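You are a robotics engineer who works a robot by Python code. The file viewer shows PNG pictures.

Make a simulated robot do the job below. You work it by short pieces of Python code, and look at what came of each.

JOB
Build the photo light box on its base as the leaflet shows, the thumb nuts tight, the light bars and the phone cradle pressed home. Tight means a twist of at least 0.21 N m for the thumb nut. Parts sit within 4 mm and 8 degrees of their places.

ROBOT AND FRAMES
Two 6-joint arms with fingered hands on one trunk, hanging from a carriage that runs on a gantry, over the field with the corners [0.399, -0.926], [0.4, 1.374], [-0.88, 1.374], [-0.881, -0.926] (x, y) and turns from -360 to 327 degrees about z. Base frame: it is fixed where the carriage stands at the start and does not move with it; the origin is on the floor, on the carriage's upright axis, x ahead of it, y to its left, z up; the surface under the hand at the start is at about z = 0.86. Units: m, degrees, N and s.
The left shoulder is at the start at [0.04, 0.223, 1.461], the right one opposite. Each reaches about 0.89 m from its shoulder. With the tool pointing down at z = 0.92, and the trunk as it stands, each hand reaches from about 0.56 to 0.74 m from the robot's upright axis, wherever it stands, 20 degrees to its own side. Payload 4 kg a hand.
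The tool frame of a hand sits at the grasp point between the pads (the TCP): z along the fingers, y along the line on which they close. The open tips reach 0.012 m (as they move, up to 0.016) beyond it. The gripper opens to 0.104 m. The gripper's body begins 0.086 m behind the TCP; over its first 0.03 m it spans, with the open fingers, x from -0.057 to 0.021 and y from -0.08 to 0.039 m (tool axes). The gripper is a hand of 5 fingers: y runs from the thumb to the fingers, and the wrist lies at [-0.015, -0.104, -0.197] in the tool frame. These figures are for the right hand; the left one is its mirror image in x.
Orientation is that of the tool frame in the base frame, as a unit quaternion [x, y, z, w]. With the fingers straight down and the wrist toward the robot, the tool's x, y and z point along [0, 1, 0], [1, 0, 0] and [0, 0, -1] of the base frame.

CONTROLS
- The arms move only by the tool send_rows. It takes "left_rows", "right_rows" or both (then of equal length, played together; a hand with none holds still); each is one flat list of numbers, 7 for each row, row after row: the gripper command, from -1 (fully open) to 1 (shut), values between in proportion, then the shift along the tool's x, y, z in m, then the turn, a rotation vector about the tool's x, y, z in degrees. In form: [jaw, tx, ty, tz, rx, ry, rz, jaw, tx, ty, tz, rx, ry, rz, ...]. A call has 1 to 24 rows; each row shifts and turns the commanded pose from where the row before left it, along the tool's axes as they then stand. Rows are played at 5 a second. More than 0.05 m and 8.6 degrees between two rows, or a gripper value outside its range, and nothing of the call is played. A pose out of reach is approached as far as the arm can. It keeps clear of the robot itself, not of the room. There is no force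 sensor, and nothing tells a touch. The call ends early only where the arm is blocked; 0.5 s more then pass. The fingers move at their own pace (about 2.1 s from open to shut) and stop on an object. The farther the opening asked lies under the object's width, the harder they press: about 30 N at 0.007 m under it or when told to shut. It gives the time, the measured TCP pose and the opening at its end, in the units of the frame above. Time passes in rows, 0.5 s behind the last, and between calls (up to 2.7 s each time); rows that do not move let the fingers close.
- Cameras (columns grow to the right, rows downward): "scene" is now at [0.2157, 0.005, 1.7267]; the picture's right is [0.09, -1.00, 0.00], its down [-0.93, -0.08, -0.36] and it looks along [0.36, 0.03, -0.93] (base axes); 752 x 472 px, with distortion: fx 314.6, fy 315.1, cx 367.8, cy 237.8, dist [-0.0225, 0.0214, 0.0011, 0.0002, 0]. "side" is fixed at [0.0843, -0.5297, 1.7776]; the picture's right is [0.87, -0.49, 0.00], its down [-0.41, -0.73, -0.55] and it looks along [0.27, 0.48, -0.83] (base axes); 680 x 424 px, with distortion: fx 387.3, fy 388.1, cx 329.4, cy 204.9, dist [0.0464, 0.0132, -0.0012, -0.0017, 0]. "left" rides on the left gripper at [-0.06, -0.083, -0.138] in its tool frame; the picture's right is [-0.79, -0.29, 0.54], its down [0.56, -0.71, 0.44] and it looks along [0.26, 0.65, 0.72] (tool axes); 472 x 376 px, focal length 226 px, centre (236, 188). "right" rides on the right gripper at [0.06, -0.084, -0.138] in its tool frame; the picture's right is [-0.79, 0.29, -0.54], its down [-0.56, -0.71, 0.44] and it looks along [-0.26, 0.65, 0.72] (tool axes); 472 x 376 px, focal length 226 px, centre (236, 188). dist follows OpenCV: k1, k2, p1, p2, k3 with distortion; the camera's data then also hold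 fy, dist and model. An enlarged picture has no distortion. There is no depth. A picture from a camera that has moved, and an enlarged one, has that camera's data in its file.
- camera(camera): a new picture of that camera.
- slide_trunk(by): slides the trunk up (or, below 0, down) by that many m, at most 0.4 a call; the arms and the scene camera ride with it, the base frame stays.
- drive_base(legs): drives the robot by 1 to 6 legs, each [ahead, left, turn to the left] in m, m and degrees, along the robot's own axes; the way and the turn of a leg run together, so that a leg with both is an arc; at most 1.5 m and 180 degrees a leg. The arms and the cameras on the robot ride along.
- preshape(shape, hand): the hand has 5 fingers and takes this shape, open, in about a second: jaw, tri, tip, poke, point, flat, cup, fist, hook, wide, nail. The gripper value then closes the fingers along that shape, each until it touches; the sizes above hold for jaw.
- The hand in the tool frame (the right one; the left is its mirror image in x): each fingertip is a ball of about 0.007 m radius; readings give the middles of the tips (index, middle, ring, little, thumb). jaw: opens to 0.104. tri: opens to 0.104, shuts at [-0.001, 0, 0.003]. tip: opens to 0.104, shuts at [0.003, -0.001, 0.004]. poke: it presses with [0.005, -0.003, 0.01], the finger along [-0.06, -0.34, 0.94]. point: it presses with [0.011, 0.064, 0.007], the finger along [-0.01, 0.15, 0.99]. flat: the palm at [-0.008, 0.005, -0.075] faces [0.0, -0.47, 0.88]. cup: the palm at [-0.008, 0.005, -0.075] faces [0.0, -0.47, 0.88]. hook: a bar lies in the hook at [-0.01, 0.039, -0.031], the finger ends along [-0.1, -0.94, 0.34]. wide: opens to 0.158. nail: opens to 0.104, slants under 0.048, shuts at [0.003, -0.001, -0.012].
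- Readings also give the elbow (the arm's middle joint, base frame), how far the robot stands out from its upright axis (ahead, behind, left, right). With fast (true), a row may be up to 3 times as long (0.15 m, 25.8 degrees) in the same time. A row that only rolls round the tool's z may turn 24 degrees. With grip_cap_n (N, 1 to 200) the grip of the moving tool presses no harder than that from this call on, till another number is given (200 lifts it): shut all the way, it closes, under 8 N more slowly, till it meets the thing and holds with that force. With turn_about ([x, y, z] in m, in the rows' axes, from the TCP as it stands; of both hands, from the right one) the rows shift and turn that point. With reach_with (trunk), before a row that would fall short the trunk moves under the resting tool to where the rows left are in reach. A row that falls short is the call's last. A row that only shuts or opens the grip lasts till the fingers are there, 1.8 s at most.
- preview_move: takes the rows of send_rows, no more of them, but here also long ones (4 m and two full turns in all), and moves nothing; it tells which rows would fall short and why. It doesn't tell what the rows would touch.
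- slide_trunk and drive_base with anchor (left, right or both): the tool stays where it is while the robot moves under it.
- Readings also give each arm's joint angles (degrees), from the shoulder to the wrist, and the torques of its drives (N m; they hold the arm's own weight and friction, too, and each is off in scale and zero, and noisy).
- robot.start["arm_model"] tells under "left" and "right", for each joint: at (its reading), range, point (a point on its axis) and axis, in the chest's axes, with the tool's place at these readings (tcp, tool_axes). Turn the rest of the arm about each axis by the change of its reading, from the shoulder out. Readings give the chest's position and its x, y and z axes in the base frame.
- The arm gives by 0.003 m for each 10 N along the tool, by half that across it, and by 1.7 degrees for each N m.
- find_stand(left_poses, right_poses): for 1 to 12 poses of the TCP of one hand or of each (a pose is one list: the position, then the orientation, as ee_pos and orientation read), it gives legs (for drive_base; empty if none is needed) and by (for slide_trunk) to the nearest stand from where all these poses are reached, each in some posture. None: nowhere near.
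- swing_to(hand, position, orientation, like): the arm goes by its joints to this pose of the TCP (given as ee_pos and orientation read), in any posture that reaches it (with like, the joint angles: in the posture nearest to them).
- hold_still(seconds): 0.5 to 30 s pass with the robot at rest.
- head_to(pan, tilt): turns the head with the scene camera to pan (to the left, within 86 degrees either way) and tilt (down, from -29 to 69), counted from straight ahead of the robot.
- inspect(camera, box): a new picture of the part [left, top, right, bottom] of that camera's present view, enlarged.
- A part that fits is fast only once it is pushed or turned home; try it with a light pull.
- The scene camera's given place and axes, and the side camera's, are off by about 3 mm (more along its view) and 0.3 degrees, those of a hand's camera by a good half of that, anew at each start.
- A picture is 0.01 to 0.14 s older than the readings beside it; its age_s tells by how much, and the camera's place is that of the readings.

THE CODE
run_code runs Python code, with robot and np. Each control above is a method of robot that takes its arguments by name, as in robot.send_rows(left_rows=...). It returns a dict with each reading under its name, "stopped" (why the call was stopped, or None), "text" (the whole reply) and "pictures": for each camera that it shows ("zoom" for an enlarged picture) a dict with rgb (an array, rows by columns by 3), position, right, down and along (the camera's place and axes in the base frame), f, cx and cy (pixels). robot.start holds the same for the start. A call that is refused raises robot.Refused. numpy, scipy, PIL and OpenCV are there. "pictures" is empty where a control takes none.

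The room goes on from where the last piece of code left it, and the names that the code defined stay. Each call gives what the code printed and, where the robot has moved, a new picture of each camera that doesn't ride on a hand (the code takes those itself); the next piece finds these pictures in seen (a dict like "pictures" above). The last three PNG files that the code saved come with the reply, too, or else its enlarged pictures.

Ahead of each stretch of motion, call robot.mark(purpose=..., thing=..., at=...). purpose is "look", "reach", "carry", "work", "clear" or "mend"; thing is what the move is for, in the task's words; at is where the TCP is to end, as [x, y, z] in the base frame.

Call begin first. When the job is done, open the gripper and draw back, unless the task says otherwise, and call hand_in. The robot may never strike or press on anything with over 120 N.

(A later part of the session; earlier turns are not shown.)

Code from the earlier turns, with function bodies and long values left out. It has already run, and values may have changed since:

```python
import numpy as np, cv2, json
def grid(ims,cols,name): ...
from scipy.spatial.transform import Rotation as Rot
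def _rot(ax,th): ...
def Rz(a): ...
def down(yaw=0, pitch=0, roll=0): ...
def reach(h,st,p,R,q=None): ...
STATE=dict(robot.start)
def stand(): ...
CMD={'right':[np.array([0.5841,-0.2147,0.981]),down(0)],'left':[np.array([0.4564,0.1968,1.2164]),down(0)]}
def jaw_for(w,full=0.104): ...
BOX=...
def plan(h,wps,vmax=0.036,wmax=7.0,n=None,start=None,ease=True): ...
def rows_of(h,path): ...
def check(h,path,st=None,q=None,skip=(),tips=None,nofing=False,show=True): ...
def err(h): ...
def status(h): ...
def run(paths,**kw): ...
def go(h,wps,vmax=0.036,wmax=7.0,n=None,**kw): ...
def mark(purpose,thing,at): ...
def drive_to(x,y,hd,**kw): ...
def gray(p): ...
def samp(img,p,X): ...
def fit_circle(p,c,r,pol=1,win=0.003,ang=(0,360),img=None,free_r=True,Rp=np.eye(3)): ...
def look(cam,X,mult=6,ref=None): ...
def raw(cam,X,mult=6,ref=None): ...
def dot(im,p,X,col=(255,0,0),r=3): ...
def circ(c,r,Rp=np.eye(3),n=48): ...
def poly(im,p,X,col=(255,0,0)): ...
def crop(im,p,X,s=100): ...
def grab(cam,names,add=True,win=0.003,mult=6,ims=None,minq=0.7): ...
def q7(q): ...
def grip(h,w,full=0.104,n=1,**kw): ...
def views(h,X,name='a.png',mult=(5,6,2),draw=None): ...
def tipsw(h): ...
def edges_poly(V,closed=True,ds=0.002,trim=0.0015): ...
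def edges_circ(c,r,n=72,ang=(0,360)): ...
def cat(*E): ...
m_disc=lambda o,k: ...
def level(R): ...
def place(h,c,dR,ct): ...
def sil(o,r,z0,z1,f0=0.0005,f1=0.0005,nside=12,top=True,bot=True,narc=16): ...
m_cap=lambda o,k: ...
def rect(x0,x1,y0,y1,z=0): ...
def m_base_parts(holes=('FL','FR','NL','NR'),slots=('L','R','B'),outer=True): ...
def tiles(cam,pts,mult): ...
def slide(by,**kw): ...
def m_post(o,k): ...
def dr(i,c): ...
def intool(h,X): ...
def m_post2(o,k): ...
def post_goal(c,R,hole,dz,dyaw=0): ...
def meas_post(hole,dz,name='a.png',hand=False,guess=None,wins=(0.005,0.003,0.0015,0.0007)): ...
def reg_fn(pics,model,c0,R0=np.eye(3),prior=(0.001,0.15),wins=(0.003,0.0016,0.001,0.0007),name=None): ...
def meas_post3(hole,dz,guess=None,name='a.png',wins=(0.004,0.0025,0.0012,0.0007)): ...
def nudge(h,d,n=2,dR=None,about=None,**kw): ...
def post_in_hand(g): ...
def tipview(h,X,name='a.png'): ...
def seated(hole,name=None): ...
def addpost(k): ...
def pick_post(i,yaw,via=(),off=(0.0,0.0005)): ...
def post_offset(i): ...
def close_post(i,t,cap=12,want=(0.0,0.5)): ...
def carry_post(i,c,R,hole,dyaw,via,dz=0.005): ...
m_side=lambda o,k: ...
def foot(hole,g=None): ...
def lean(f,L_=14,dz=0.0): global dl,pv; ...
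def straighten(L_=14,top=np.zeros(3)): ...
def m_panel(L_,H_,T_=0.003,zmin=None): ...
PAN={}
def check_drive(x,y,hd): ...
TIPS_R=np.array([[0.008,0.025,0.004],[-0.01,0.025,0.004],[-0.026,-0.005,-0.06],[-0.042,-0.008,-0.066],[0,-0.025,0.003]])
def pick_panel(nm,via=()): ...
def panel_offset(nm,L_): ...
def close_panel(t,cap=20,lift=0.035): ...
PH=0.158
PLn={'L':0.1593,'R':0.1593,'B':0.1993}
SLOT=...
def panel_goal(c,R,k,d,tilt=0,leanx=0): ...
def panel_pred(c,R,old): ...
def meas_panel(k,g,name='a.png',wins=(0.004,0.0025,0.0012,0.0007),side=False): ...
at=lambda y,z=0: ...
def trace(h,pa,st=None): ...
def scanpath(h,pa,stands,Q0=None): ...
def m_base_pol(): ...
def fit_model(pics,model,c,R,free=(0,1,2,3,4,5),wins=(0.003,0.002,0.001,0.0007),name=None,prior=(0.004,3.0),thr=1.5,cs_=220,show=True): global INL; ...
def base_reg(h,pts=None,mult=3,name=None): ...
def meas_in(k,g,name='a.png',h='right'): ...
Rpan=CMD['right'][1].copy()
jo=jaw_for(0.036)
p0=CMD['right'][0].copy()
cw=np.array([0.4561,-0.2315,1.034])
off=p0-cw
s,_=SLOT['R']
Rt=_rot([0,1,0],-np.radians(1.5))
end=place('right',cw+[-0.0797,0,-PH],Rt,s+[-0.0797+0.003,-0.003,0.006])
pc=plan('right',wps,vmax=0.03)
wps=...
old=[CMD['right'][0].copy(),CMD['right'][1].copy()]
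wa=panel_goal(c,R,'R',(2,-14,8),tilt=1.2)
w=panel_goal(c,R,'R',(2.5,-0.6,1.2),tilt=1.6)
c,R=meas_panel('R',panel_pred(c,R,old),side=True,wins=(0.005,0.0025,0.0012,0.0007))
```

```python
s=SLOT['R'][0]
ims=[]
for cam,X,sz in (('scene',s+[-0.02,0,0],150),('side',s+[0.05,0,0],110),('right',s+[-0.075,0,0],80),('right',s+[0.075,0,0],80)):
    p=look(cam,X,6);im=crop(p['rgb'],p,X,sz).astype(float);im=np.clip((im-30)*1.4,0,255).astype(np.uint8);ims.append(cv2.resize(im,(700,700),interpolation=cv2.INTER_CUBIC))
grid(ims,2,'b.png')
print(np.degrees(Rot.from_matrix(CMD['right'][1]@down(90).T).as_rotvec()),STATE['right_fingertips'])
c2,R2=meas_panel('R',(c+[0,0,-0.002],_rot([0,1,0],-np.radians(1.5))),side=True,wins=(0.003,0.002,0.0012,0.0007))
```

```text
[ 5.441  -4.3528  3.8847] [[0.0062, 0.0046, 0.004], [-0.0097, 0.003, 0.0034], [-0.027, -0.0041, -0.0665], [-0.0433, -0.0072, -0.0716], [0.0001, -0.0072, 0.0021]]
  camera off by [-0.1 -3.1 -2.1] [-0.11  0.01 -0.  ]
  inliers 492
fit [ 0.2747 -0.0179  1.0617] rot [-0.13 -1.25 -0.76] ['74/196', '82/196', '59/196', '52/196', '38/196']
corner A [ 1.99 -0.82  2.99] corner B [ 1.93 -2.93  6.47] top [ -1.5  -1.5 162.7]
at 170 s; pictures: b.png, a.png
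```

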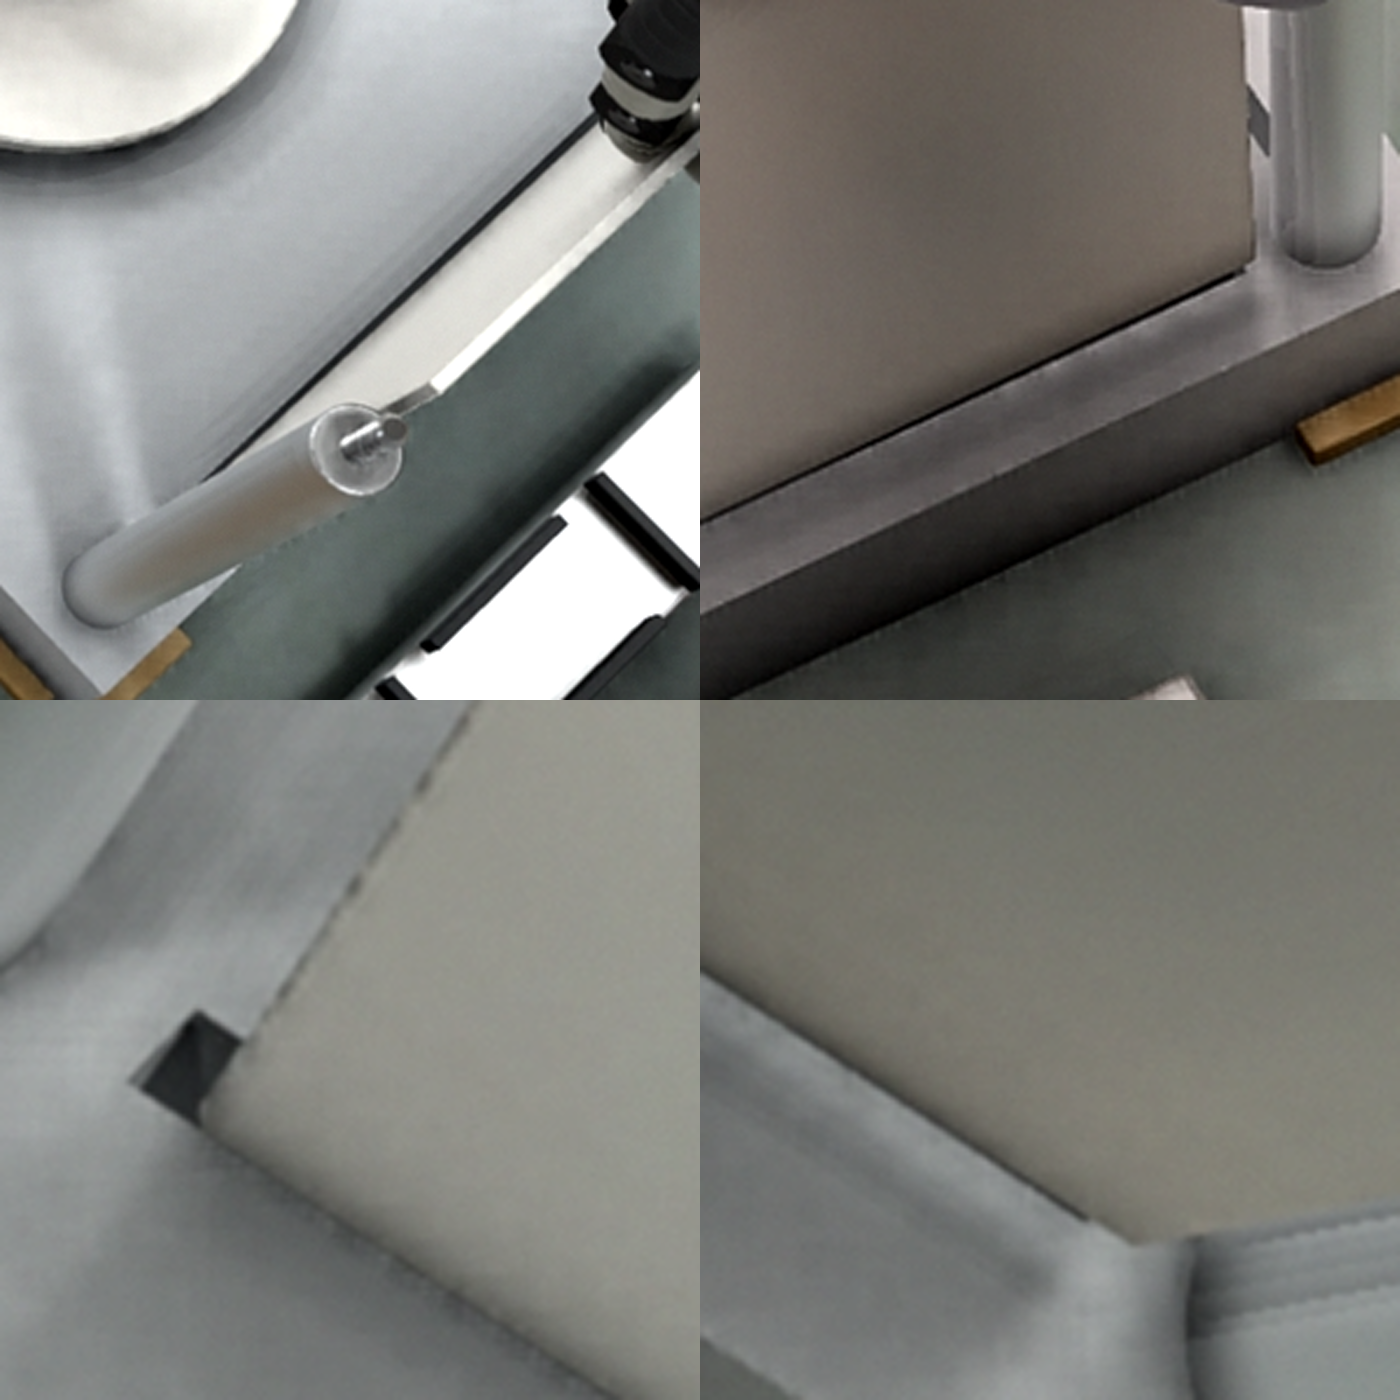

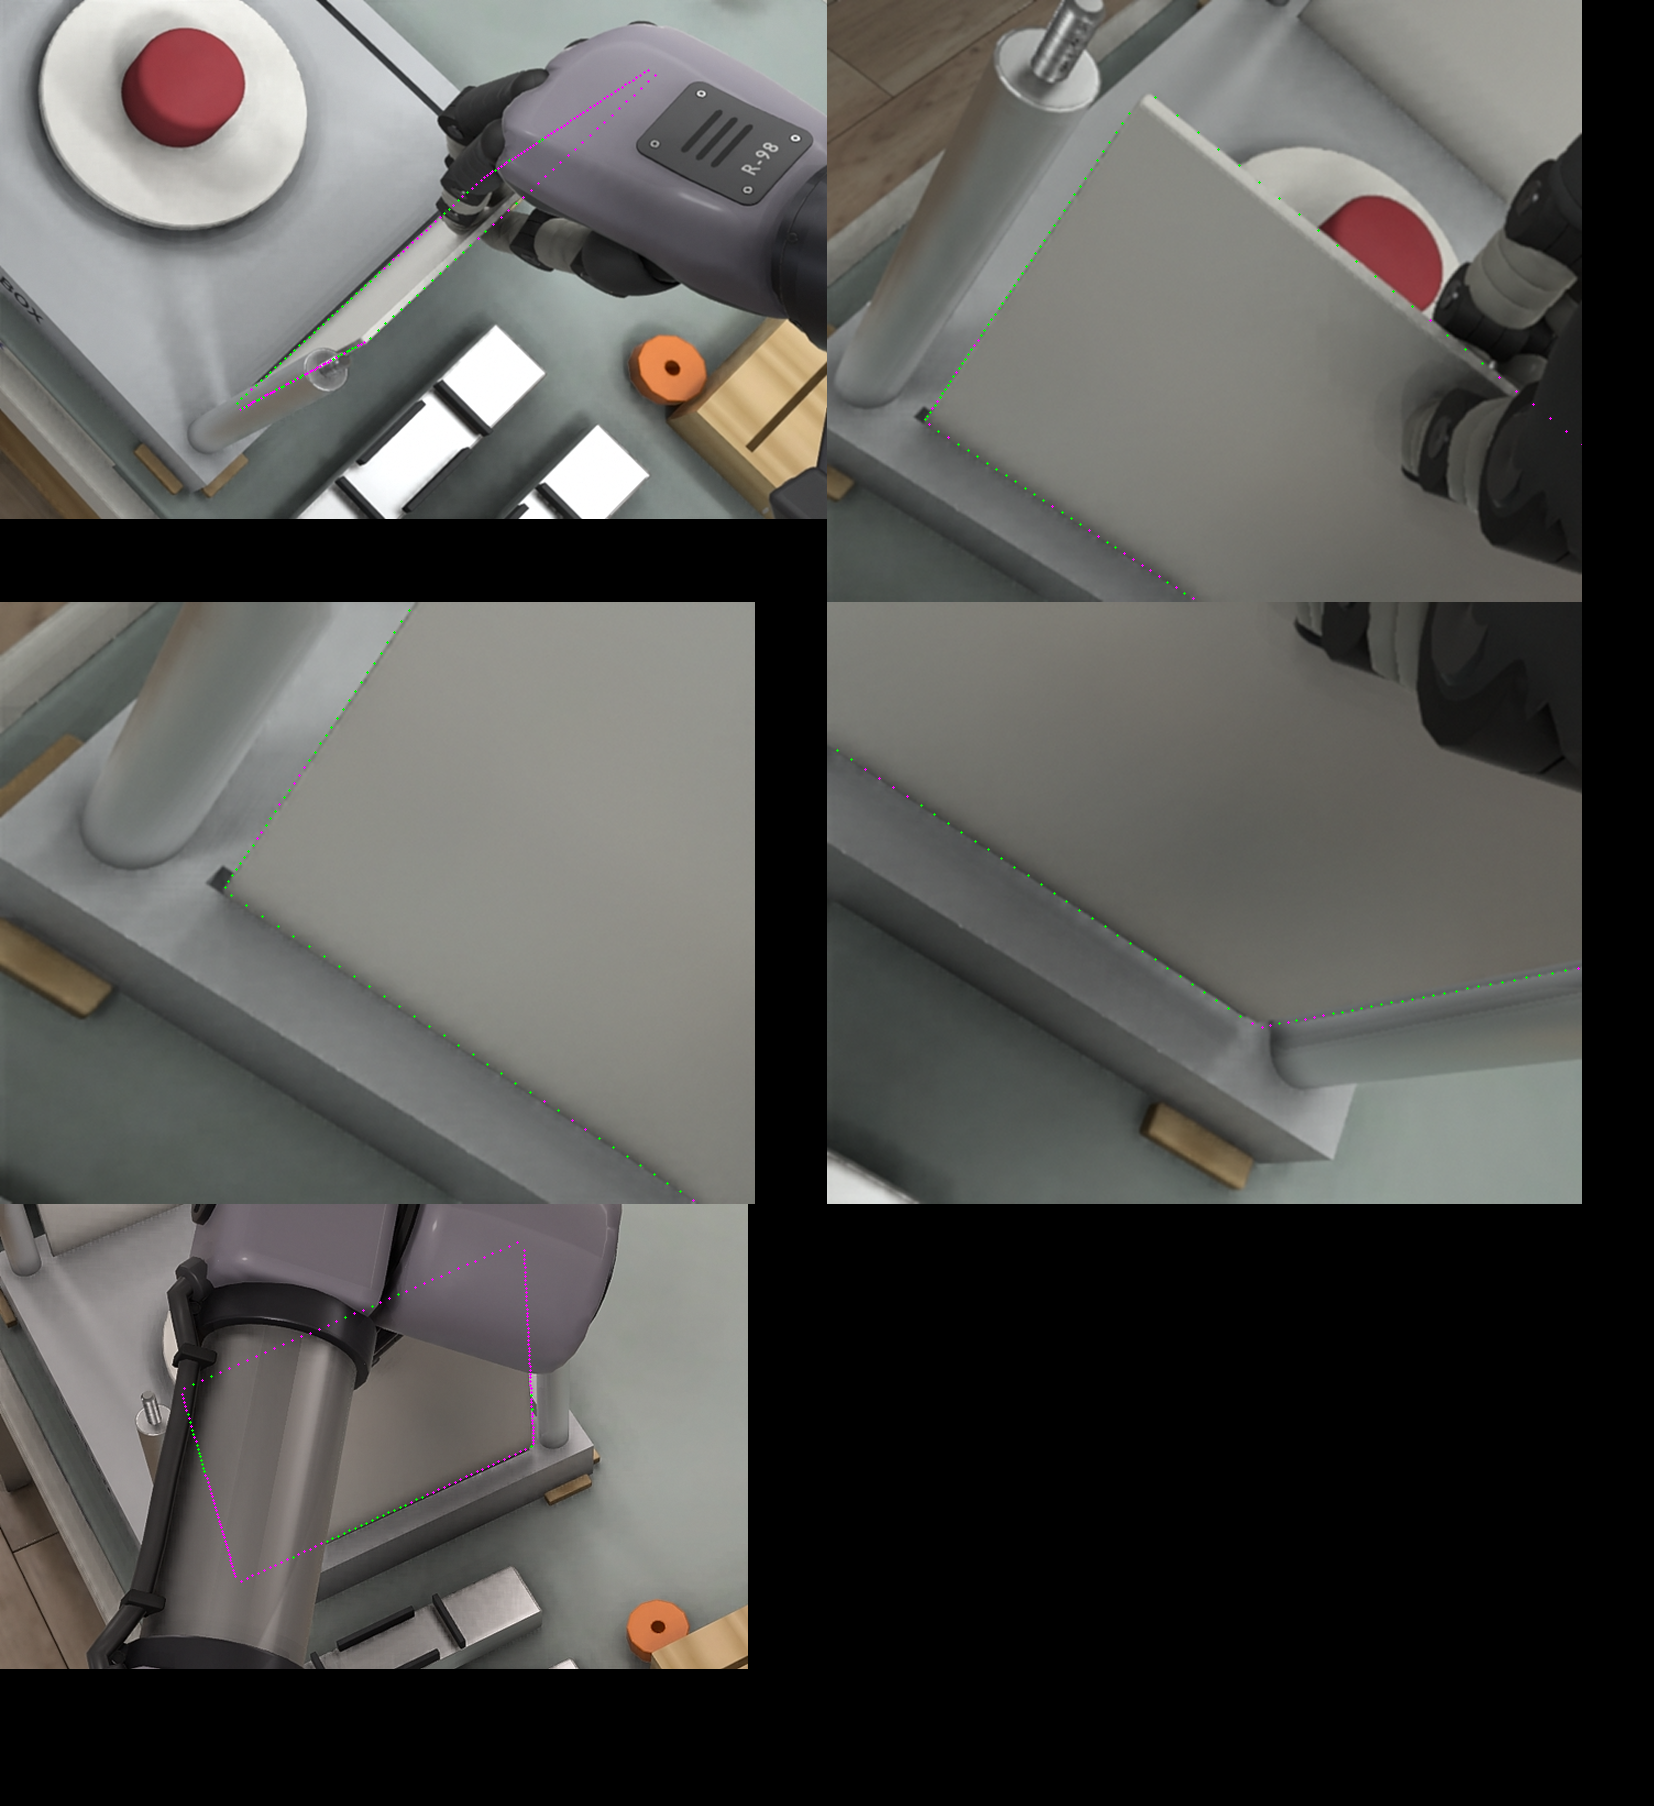

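```python
c,R=c2,R2
old=[CMD['right'][0].copy(),CMD['right'][1].copy()]
wa=panel_goal(c,R,'R',(2.2,-0.1,1.0),tilt=1.6);w=panel_goal(c,R,'R',(2.0,0.3,-1.8),tilt=1.6)
go('right',[wa,w],n=4)
def slot_views(k,name='b.png'):
    s,Rs=SLOT[k];L_=PLn[k];ims=[]
    for cam,X,sz in (('scene',s+Rs@[-0.02,0,0],150),('side',s+Rs@[0.05,0,0],110),('right',s+Rs@[-L_/2+0.004,0,0],80),('right',s+Rs@[L_/2-0.004,0,0],80)):
        try:
            p=look(cam,X,6);im=crop(p['rgb'],p,X,sz).astype(float);im=np.clip((im-30)*1.4,0,255).astype(np.uint8);ims.append(cv2.resize(im,(600,600),interpolation=cv2.INTER_CUBIC))
        except Exception as e:print(cam,e)
    grid(ims,2,name)
c,R=meas_panel('R',panel_pred(c,R,old),side=True,wins=(0.003,0.002,0.0012,0.0007),name=None)
slot_views('R')
```

```text
right tcp [ 0.273  -0.0145  1.0423] err mm [-0.3 -0.7 -1.8] deg [-0.06 -0.27  0.03] open 0.0004 q [ -4.7  29.4 106.6  55.4 -65.4 -46.9] t 171.4
  camera off by [-0.5 -4.  -0.3] [ 0.03 -0.06  0.11]
  inliers 546
fit [ 0.2741 -0.016   1.057 ] rot [-0.32 -1.68 -0.45] ['66/196', '84/196', '59/196', '46/196', '47/196']
corner A [ 2.59  0.08 -2.22] corner B [ 2.52 -1.17  2.46] top [ -2.1   0.3 158. ]
at 171 s; pictures: scene, side, b.png
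```

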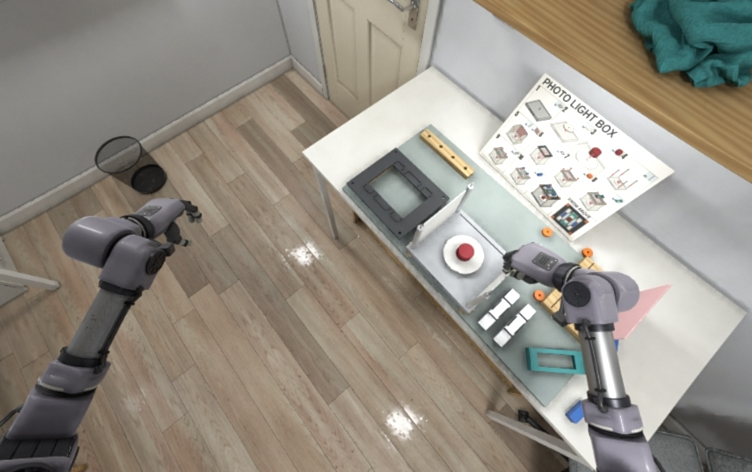

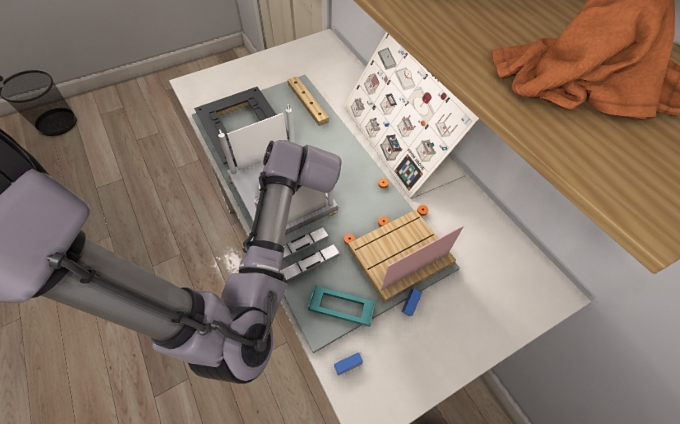

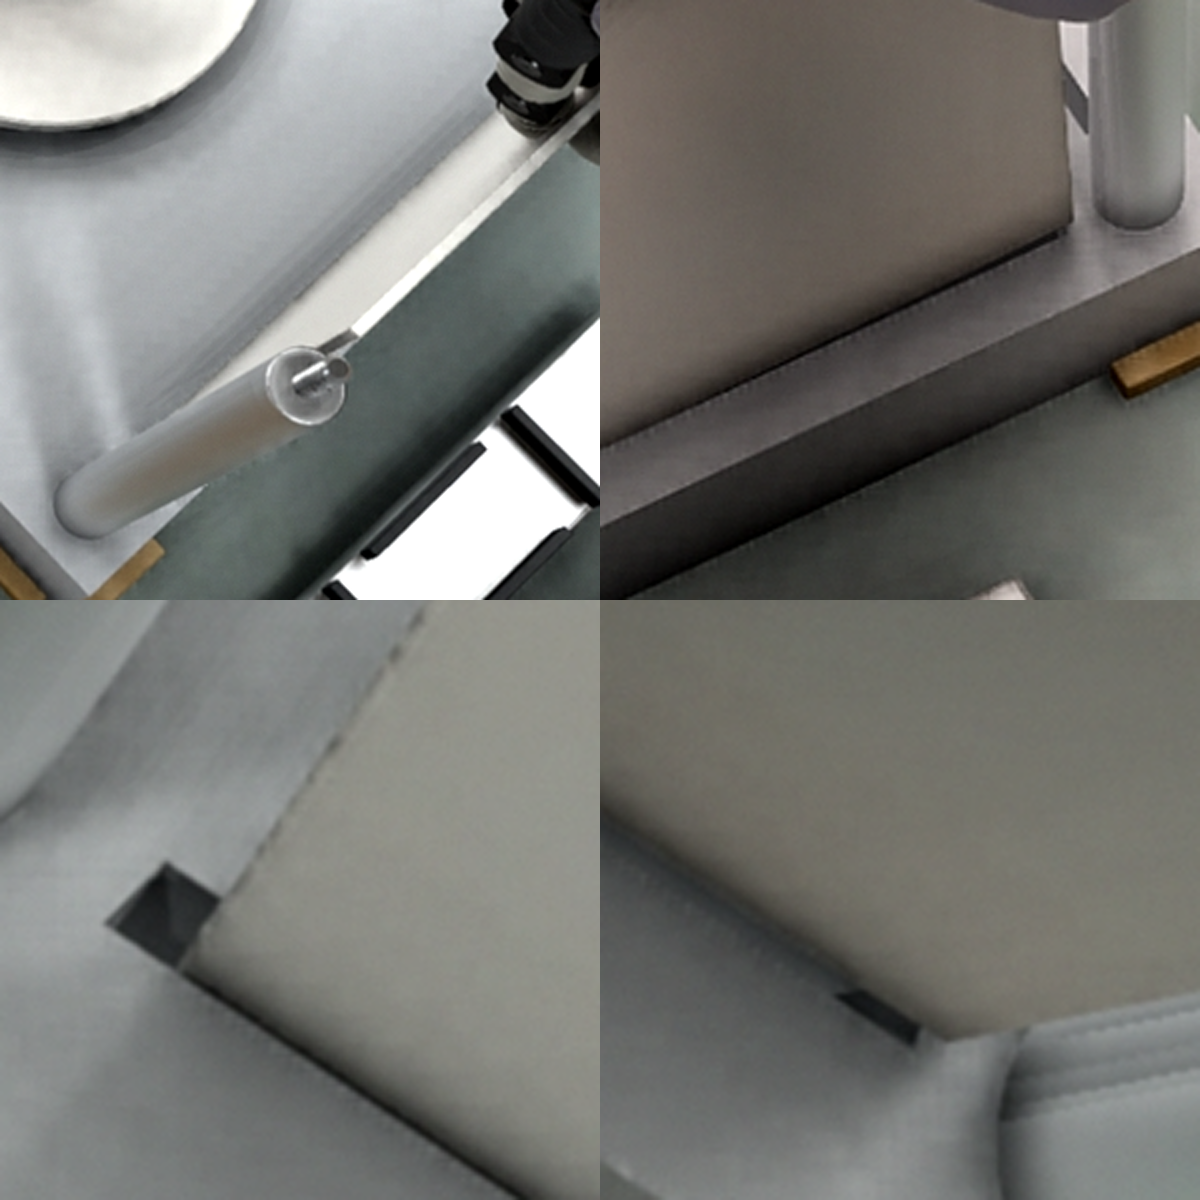

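```python
old=[CMD['right'][0].copy(),CMD['right'][1].copy()]
Rq=Rz(0.45)@R
w1_=panel_goal(c,Rq,'R',(-1.8,-0.4,-3.2),tilt=1.8);w2_=panel_goal(c,Rq,'R',(-2.0,-0.4,-4.2),tilt=0.4)
go('right',[w1_,w2_],n=5)
c,R=meas_panel('R',panel_pred(c+[0.001,0,0],R,old),side=True,wins=(0.003,0.002,0.0012,0.0007),name=None)
slot_views('R')
```

```text
right tcp [ 0.2712 -0.0131  1.0383] err mm [-0.7  1.3 -2.1] deg [-0.18 -0.5  -0.14] open 0.0004 q [ -4.3  29.4 105.5  56.8 -65.4 -47.3] t 172.9
  camera off by [ 0.6 -2.9 -0.5] [-0.02  0.04  0.02]
  inliers 534
fit [ 0.2726 -0.0155  1.0532] rot [ 0.04 -1.01 -0.1 ] ['63/196', '93/196', '59/196', '46/196', '49/196']
corner A [-0.78  1.09 -5.2 ] corner B [-0.81  0.8  -2.39] top [ -3.6   0.8 154.2]
at 173 s; pictures: scene, side, b.png
```

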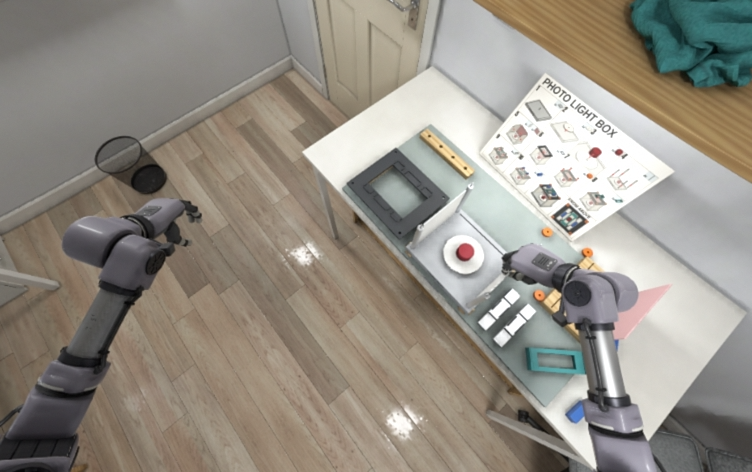

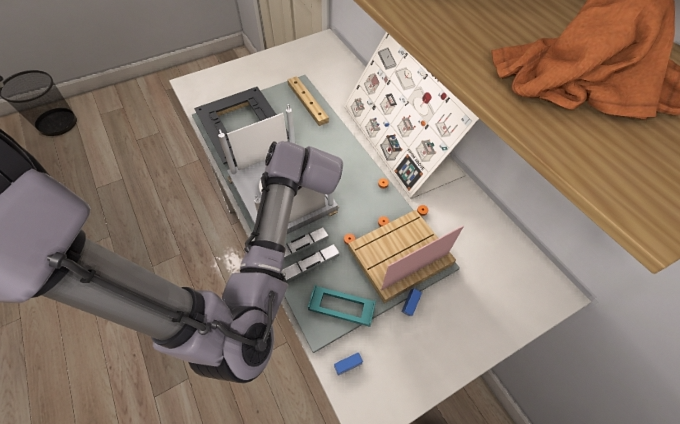

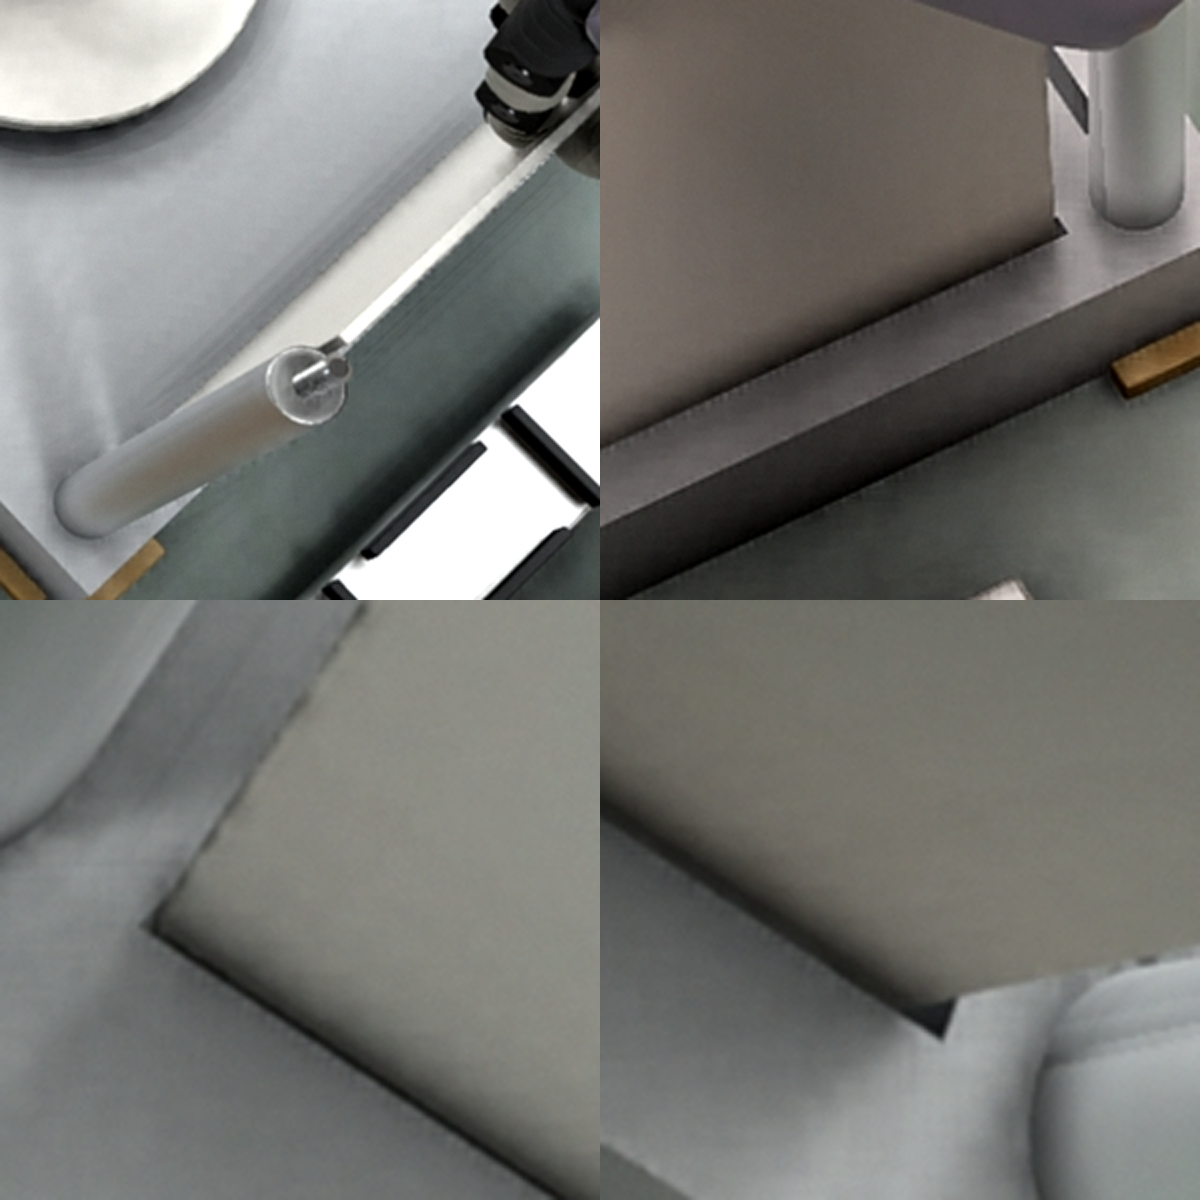

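```python
old=[CMD['right'][0].copy(),CMD['right'][1].copy()]
w=panel_goal(c,R,'R',(0.3,0.0,-14.3),tilt=0)
go('right',[w],n=5)
c_,R_=panel_pred(c,R,old);c_[2]=1.046
c,R=meas_in('R',(c_,R_))
```

```text
right tcp [ 0.275  -0.0148  1.0301] err mm [-0.6  0.5  0.1] deg [ 0.17 -0.58 -0.19] open 0.0004 q [ -3.7  29.4 103.2  58.3 -65.  -48.7] t 174.0
  camera off by [ 0.3 -2.6 -0.1] [-0.05 -0.04 -0.04]
  inliers 529
fit [ 0.2754 -0.0158  1.0452] rot [ 0.04 -0.08  0.15] ['64/131', '33/131', '62/131']
corner A [ -0.57   0.46 -11.93] corner B [ -0.57   0.88 -11.71] top [ -0.8   0.6 146.2]
at 174 s; pictures: scene, side, a.png
```

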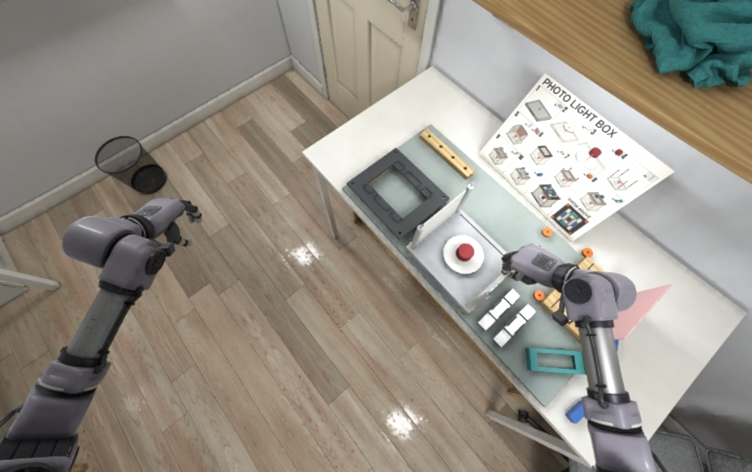

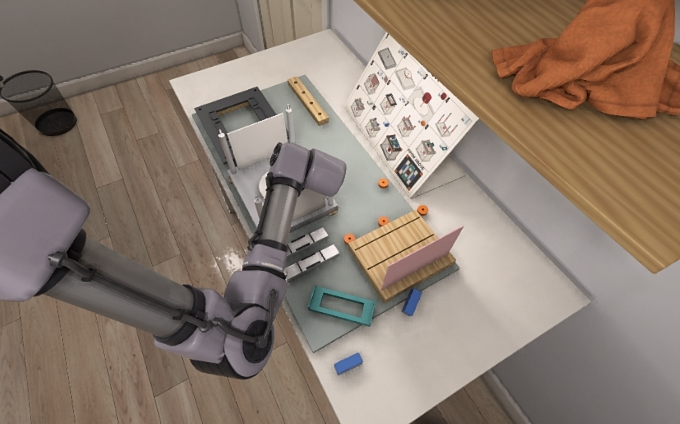

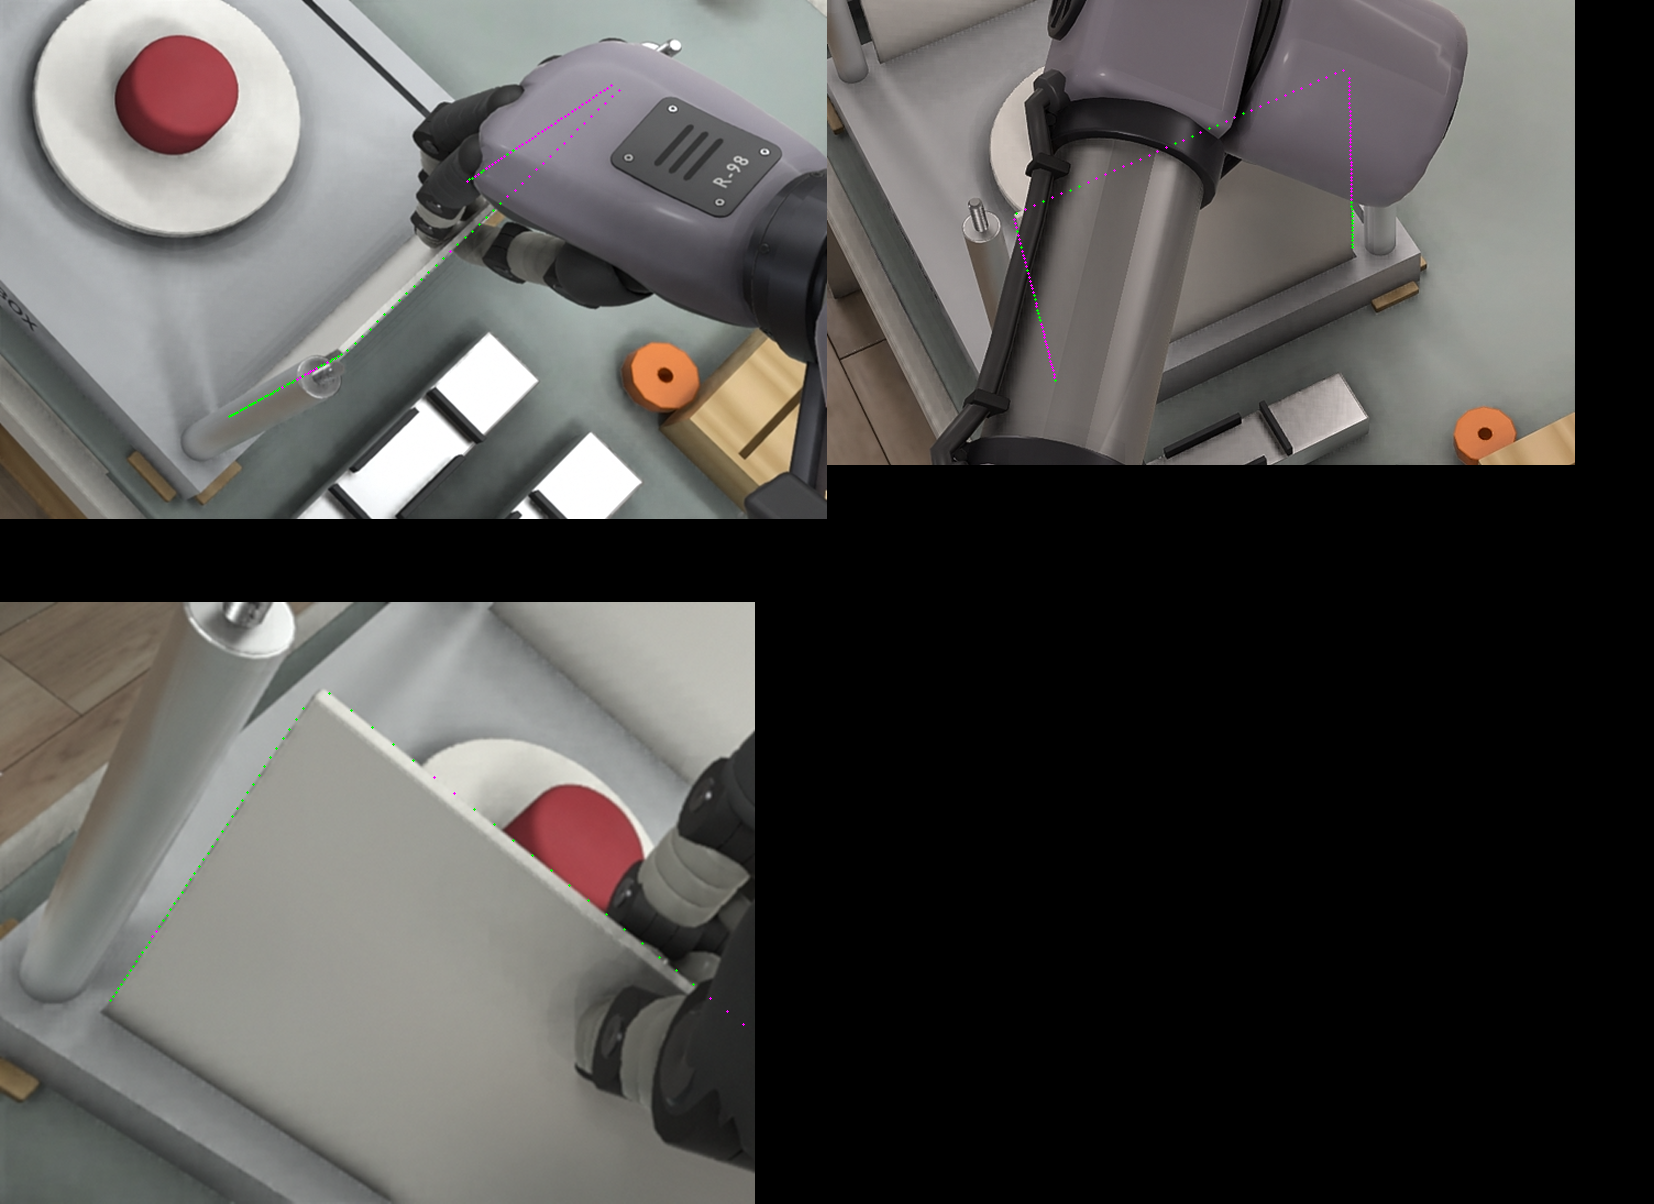

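```python
BOX['w2']=([0.196,-0.019,0.9],[0.356,-0.014,1.047])
Rcur=CMD['right'][1].copy();print(np.degrees(Rot.from_matrix(Rcur@down(90).T).as_rotvec()))
Rpan=Rot.from_rotvec(np.radians([5.0,0,3.3])).as_matrix()@down(90)
p0=CMD['right'][0].copy()
s=PAN['pink'][0];g=np.array([s[0]-0.001,s[1]+0.0007,1.023])
pa=[(p0+[0,0,0.002],Rcur,jaw_for(0.02)),(p0+[0,0,0.003],Rcur,jo)]
pb=plan('right',[(p0+[0,0,0.04],Rcur,jo),(np.array([0.31,-0.08,1.09]),Rpan,jo),(np.array([0.42,-0.245,1.09]),Rpan,jo),(g+[-0.003,0.002,0.042],Rpan,jo),(g,Rpan,jo)],vmax=0.038,start=pa[-1])
check('right',pa+pb,tips=TIPS_R,skip=('w2','pink'));check('right',pb[4:-4],tips=TIPS_R);trace('right',pb[::2])
```

```text
[ 5.9428 -2.3868  4.6359]
right 19 rows; joint margin (np.float64(-8.5), 18, array([  24.,   52.,   32.,   91.,  -82., -102.])) clear (0.047, 'postFR', 'knuck', 0) max step 17.2 end [  24.   52.   32.   91.  -82. -102.]
right 9 rows; joint margin (35.7, 0, array([ -7.,  47., 108.,  73., -61., -41.])) clear (0.03, 'pink', 'f4', 8) max step 17.7 end [  9.  61.  54. 103. -76. -88.]
0 [ 0.276 -0.015  1.038] 40 [ -3.  30. 104.  59. -66. -48.]
1 [ 0.276 -0.015  1.067] 36 [ -4.  33. 108.  60. -67. -43.]
2 [ 0.3   -0.062  1.088] 36 [ -7.  47. 108.  73. -61. -41.]
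3 [ 0.336 -0.123  1.09 ] 43 [-12.  60. 101.  90. -53. -51.]
4 [ 0.376 -0.182  1.09 ] 54 [-12.  67.  90. 105. -54. -65.]
5 [ 0.413 -0.234  1.09 ] 52 [ -6.  66.  75. 110. -63. -77.]
6 [ 0.445 -0.281  1.076] 39 [  9.  61.  54. 103. -76. -88.]
7 [ 0.454 -0.29   1.044] 32 [  24.   54.   34.   92.  -82. -100.]
8 [ 0.454 -0.29   1.023] -12 [  34.   51.   20.   85.  -84. -108.]
at 174 s; pictures: none, as the robot has not moved
```

```python
q_=np.array([24,52,32,91,-82,-102.])
for tx,ty,tz in ((0,0,0),(0,0,3),(2,0,3),(3,0,3),(0,2,3),(2,2,3),(3,2,3),(4,3,3),(5,3,3)):
    Rr=Rot.from_rotvec(np.radians([tx,ty,tz])).as_matrix()@down(90)
    m,q=reach('right',stand(),g,Rr,q_);print(tx,ty,tz,round(m,1),q.round())
print(stand(),STATE['right_elbow'])
```

```text
0 0 0 37.5 [ 20.  53.  40.  88. -76. -93.]
0 0 3 31.6 [ 25.  52.  34.  85. -79. -98.]
2 0 3 19.9 [  33.   51.   22.   82.  -81. -106.]
3 0 3 -2.4 [  31.   51.   24.   84.  -82. -105.]
0 2 3 -4.2 [  32.   50.   25.   80.  -82. -101.]
2 2 3 -10.3 [  37.   49.   17.   78.  -84. -107.]
3 2 3 -12.5 [  37.   50.   17.   80.  -85. -107.]
4 3 3 -18.1 [  37.   49.   17.   81.  -87. -107.]
5 3 3 -20.4 [  37.   49.   17.   82.  -87. -107.]
[-0.2742 -0.0987 44.8947  1.5312] [0.0402, -0.3418, 1.2302]
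at 174 s; pictures: none, as the robot has not moved
```

```python
for tx,ty,tz in ((3,-2.4,3),(4,-3,3),(4,-4,3),(3,-3,2)):
    Rr=Rot.from_rotvec(np.radians([tx,ty,tz])).as_matrix()@down(90)
    m,q=reach('right',stand(),g,Rr,q_);print(tx,ty,tz,round(m,1),q.round())
Rpan=Rot.from_rotvec(np.radians([3.5,-3,2.5])).as_matrix()@down(90)
pb=plan('right',[(p0+[0,0,0.04],Rcur,jo),(np.array([0.31,-0.08,1.09]),Rpan,jo),(np.array([0.42,-0.245,1.09]),Rpan,jo),(g+[-0.003,0.002,0.042],Rpan,jo),(g,Rpan,jo)],vmax=0.038,start=pa[-1])
qg=check('right',pa+pb,tips=TIPS_R,skip=('w2','pink'))
wps=[(g+[0,0,0.020],Rpan,1),(g+[0,0,0.042],Rpan,1),(np.array([0.465,-0.16,1.067]),Rz(-8)@Rpan,1),(np.array([0.49,0.01,1.067]),Rz(-52)@Rpan,1),(np.array([0.45,0.095,1.065]),Rz(-88)@Rpan,1),(np.array([0.40,0.099,1.06]),Rz(-90)@Rpan,1)]
pc=plan('right',wps,vmax=0.03,wmax=6,start=(g,Rpan,1))
check('right',pc,q=qg,tips=TIPS_R,skip=('pink',))
cp=PAN['pink'][0]
def panel_clear(pc,g,Rg,cp,L_,skip=()):
    U=np.array([[x,0,z] for x in np.linspace(-L_/2,L_/2,21) for z in(0,-0.08,-PH)])
    for i,w in enumerate(pc):
        dR=w[1]@Rg.T;X=w[0]+(cp+U-g)@dR.T;best=(9,'')
        for k,(lo,hi) in BOX.items():
            if k in skip:continue
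            d=np.linalg.norm(np.maximum(np.maximum(np.array(lo)-X,X-np.array(hi)),0),axis=1).min()
            if d<best[0]:best=(round(float(d),3),k)
        print(i,w[0].round(3),best)
panel_clear(pc,g,Rpan,cp,0.2,skip=('pink','table','rack','base'))
```

```text
3 -2.4 3 34.0 [  21.   53.   36.   91.  -77. -101.]
4 -3 3 33.7 [  21.   53.   36.   93.  -77. -102.]
4 -4 3 37.2 [  18.   54.   39.   95.  -75. -101.]
3 -3 2 37.9 [ 18.  54.  40.  94. -75. -98.]
right 19 rows; joint margin (33.8, 6, array([ -8.,  46., 110.,  68., -61., -39.])) clear (0.047, 'postFR', 'knuck', 0) max step 10.8 end [  19.   53.   38.   93.  -76. -100.]
right 29 rows; joint margin (21.2, 28, array([ 26.,  -2.,  66., -33., -66.,  48.])) clear (0.06, 'shelf', 'wmotor', 21) max step 8.2 end [ 26.  -2.  66. -33. -66.  48.]
0 [ 0.454 -0.29   1.026] (0.199, 'leaf0')
1 [ 0.454 -0.29   1.033] (0.199, 'leaf0')
2 [ 0.454 -0.29   1.044] (0.199, 'leaf0')
3 [ 0.454 -0.29   1.056] (0.199, 'leaf0')
4 [ 0.454 -0.29   1.065] (0.199, 'leaf0')
5 [ 0.455 -0.282  1.066] (0.194, 'leaf0')
6 [ 0.457 -0.259  1.066] (0.173, 'leaf0')
7 [ 0.459 -0.227  1.067] (0.144, 'leaf0')
8 [ 0.462 -0.193  1.067] (0.113, 'leaf0')
9 [ 0.465 -0.164  1.067] (0.087, 'leaf0')
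10 [ 0.467 -0.141  1.067] (0.073, 'leaf0')
11 [ 0.471 -0.119  1.067] (0.06, 'leaf0')
12 [ 0.475 -0.097  1.067] (0.035, 'postFR')
13 [ 0.478 -0.075  1.067] (0.013, 'postFR')
14 [ 0.482 -0.055  1.067] (0.021, 'postFR')
15 [ 0.486 -0.036  1.067] (0.028, 'leaf0')
16 [ 0.488 -0.018  1.067] (0.031, 'leaf0')
17 [ 0.49  -0.001  1.067] (0.036, 'leaf0')
18 [0.49  0.015 1.067] (0.042, 'leaf0')
19 [0.488 0.03  1.067] (0.051, 'leaf0')
20 [0.485 0.046 1.067] (0.062, 'leaf0')
21 [0.48  0.061 1.067] (0.076, 'leaf0')
22 [0.473 0.074 1.066] (0.076, 'postFL')
23 [0.465 0.085 1.066] (0.072, 'postFL')
24 [0.457 0.092 1.065] (0.069, 'postFL')
25 [0.446 0.096 1.065] (0.064, 'postFL')
26 [0.426 0.098 1.063] (0.045, 'postFL')
27 [0.406 0.099 1.061] (0.027, 'postFL')
28 [0.4   0.099 1.06 ] (0.021, 'postFR')
at 174 s; pictures: none, as the robot has not moved
```

```python
mark('clear','second white side panel',p0+[0,0,0.04])
run({'right':pa+pb[:2]})
mark('reach','pink back panel',g)
run({'right':pb[2:]})
X=PAN['pink'][0]
pics=[look('right',X-[0.05,0,0.02],2.2),look('right',X-[0.08,0,0.09],3)]
cw2,Rw2=fit_model(pics,m_panel(0.1993,0.15,zmin=-0.13),X+[0,-0.003,0],np.eye(3),free=(0,1,3),name='a.png',wins=(0.002,0.0015,0.001),prior=(0.01,3));print(intool('right',cw2)*1000)
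print(intool('right',X)*1000)
views('right',X,'c.png',mult=(6,6,1.5))
```

```text
right tcp [ 0.2748 -0.0146  1.0511] err mm [-0.8  0.7 -0.5] deg [-0.07 -0.47 -0.19] open 0.0279 q [ -3.9  31.3 106.5  58.6 -66.2 -45.5] t 175.3
right tcp [ 0.4565 -0.2904  1.0217] err mm [ 2.2  0.  -1.3] deg [-0.07 -0.11  0.36] open 0.036 q [  20.7   53.1   36.1   92.3  -76.5 -101.4] t 178.8
fit [ 0.456  -0.2952  1.0341] rot [-0.58  0.    0.  ] ['59/133', '44/133']
[  0.0521  -3.9988 -12.6509]
[  0.5363   0.0698 -12.4387]
at 179 s; pictures: scene, side, a.png, c.png
```

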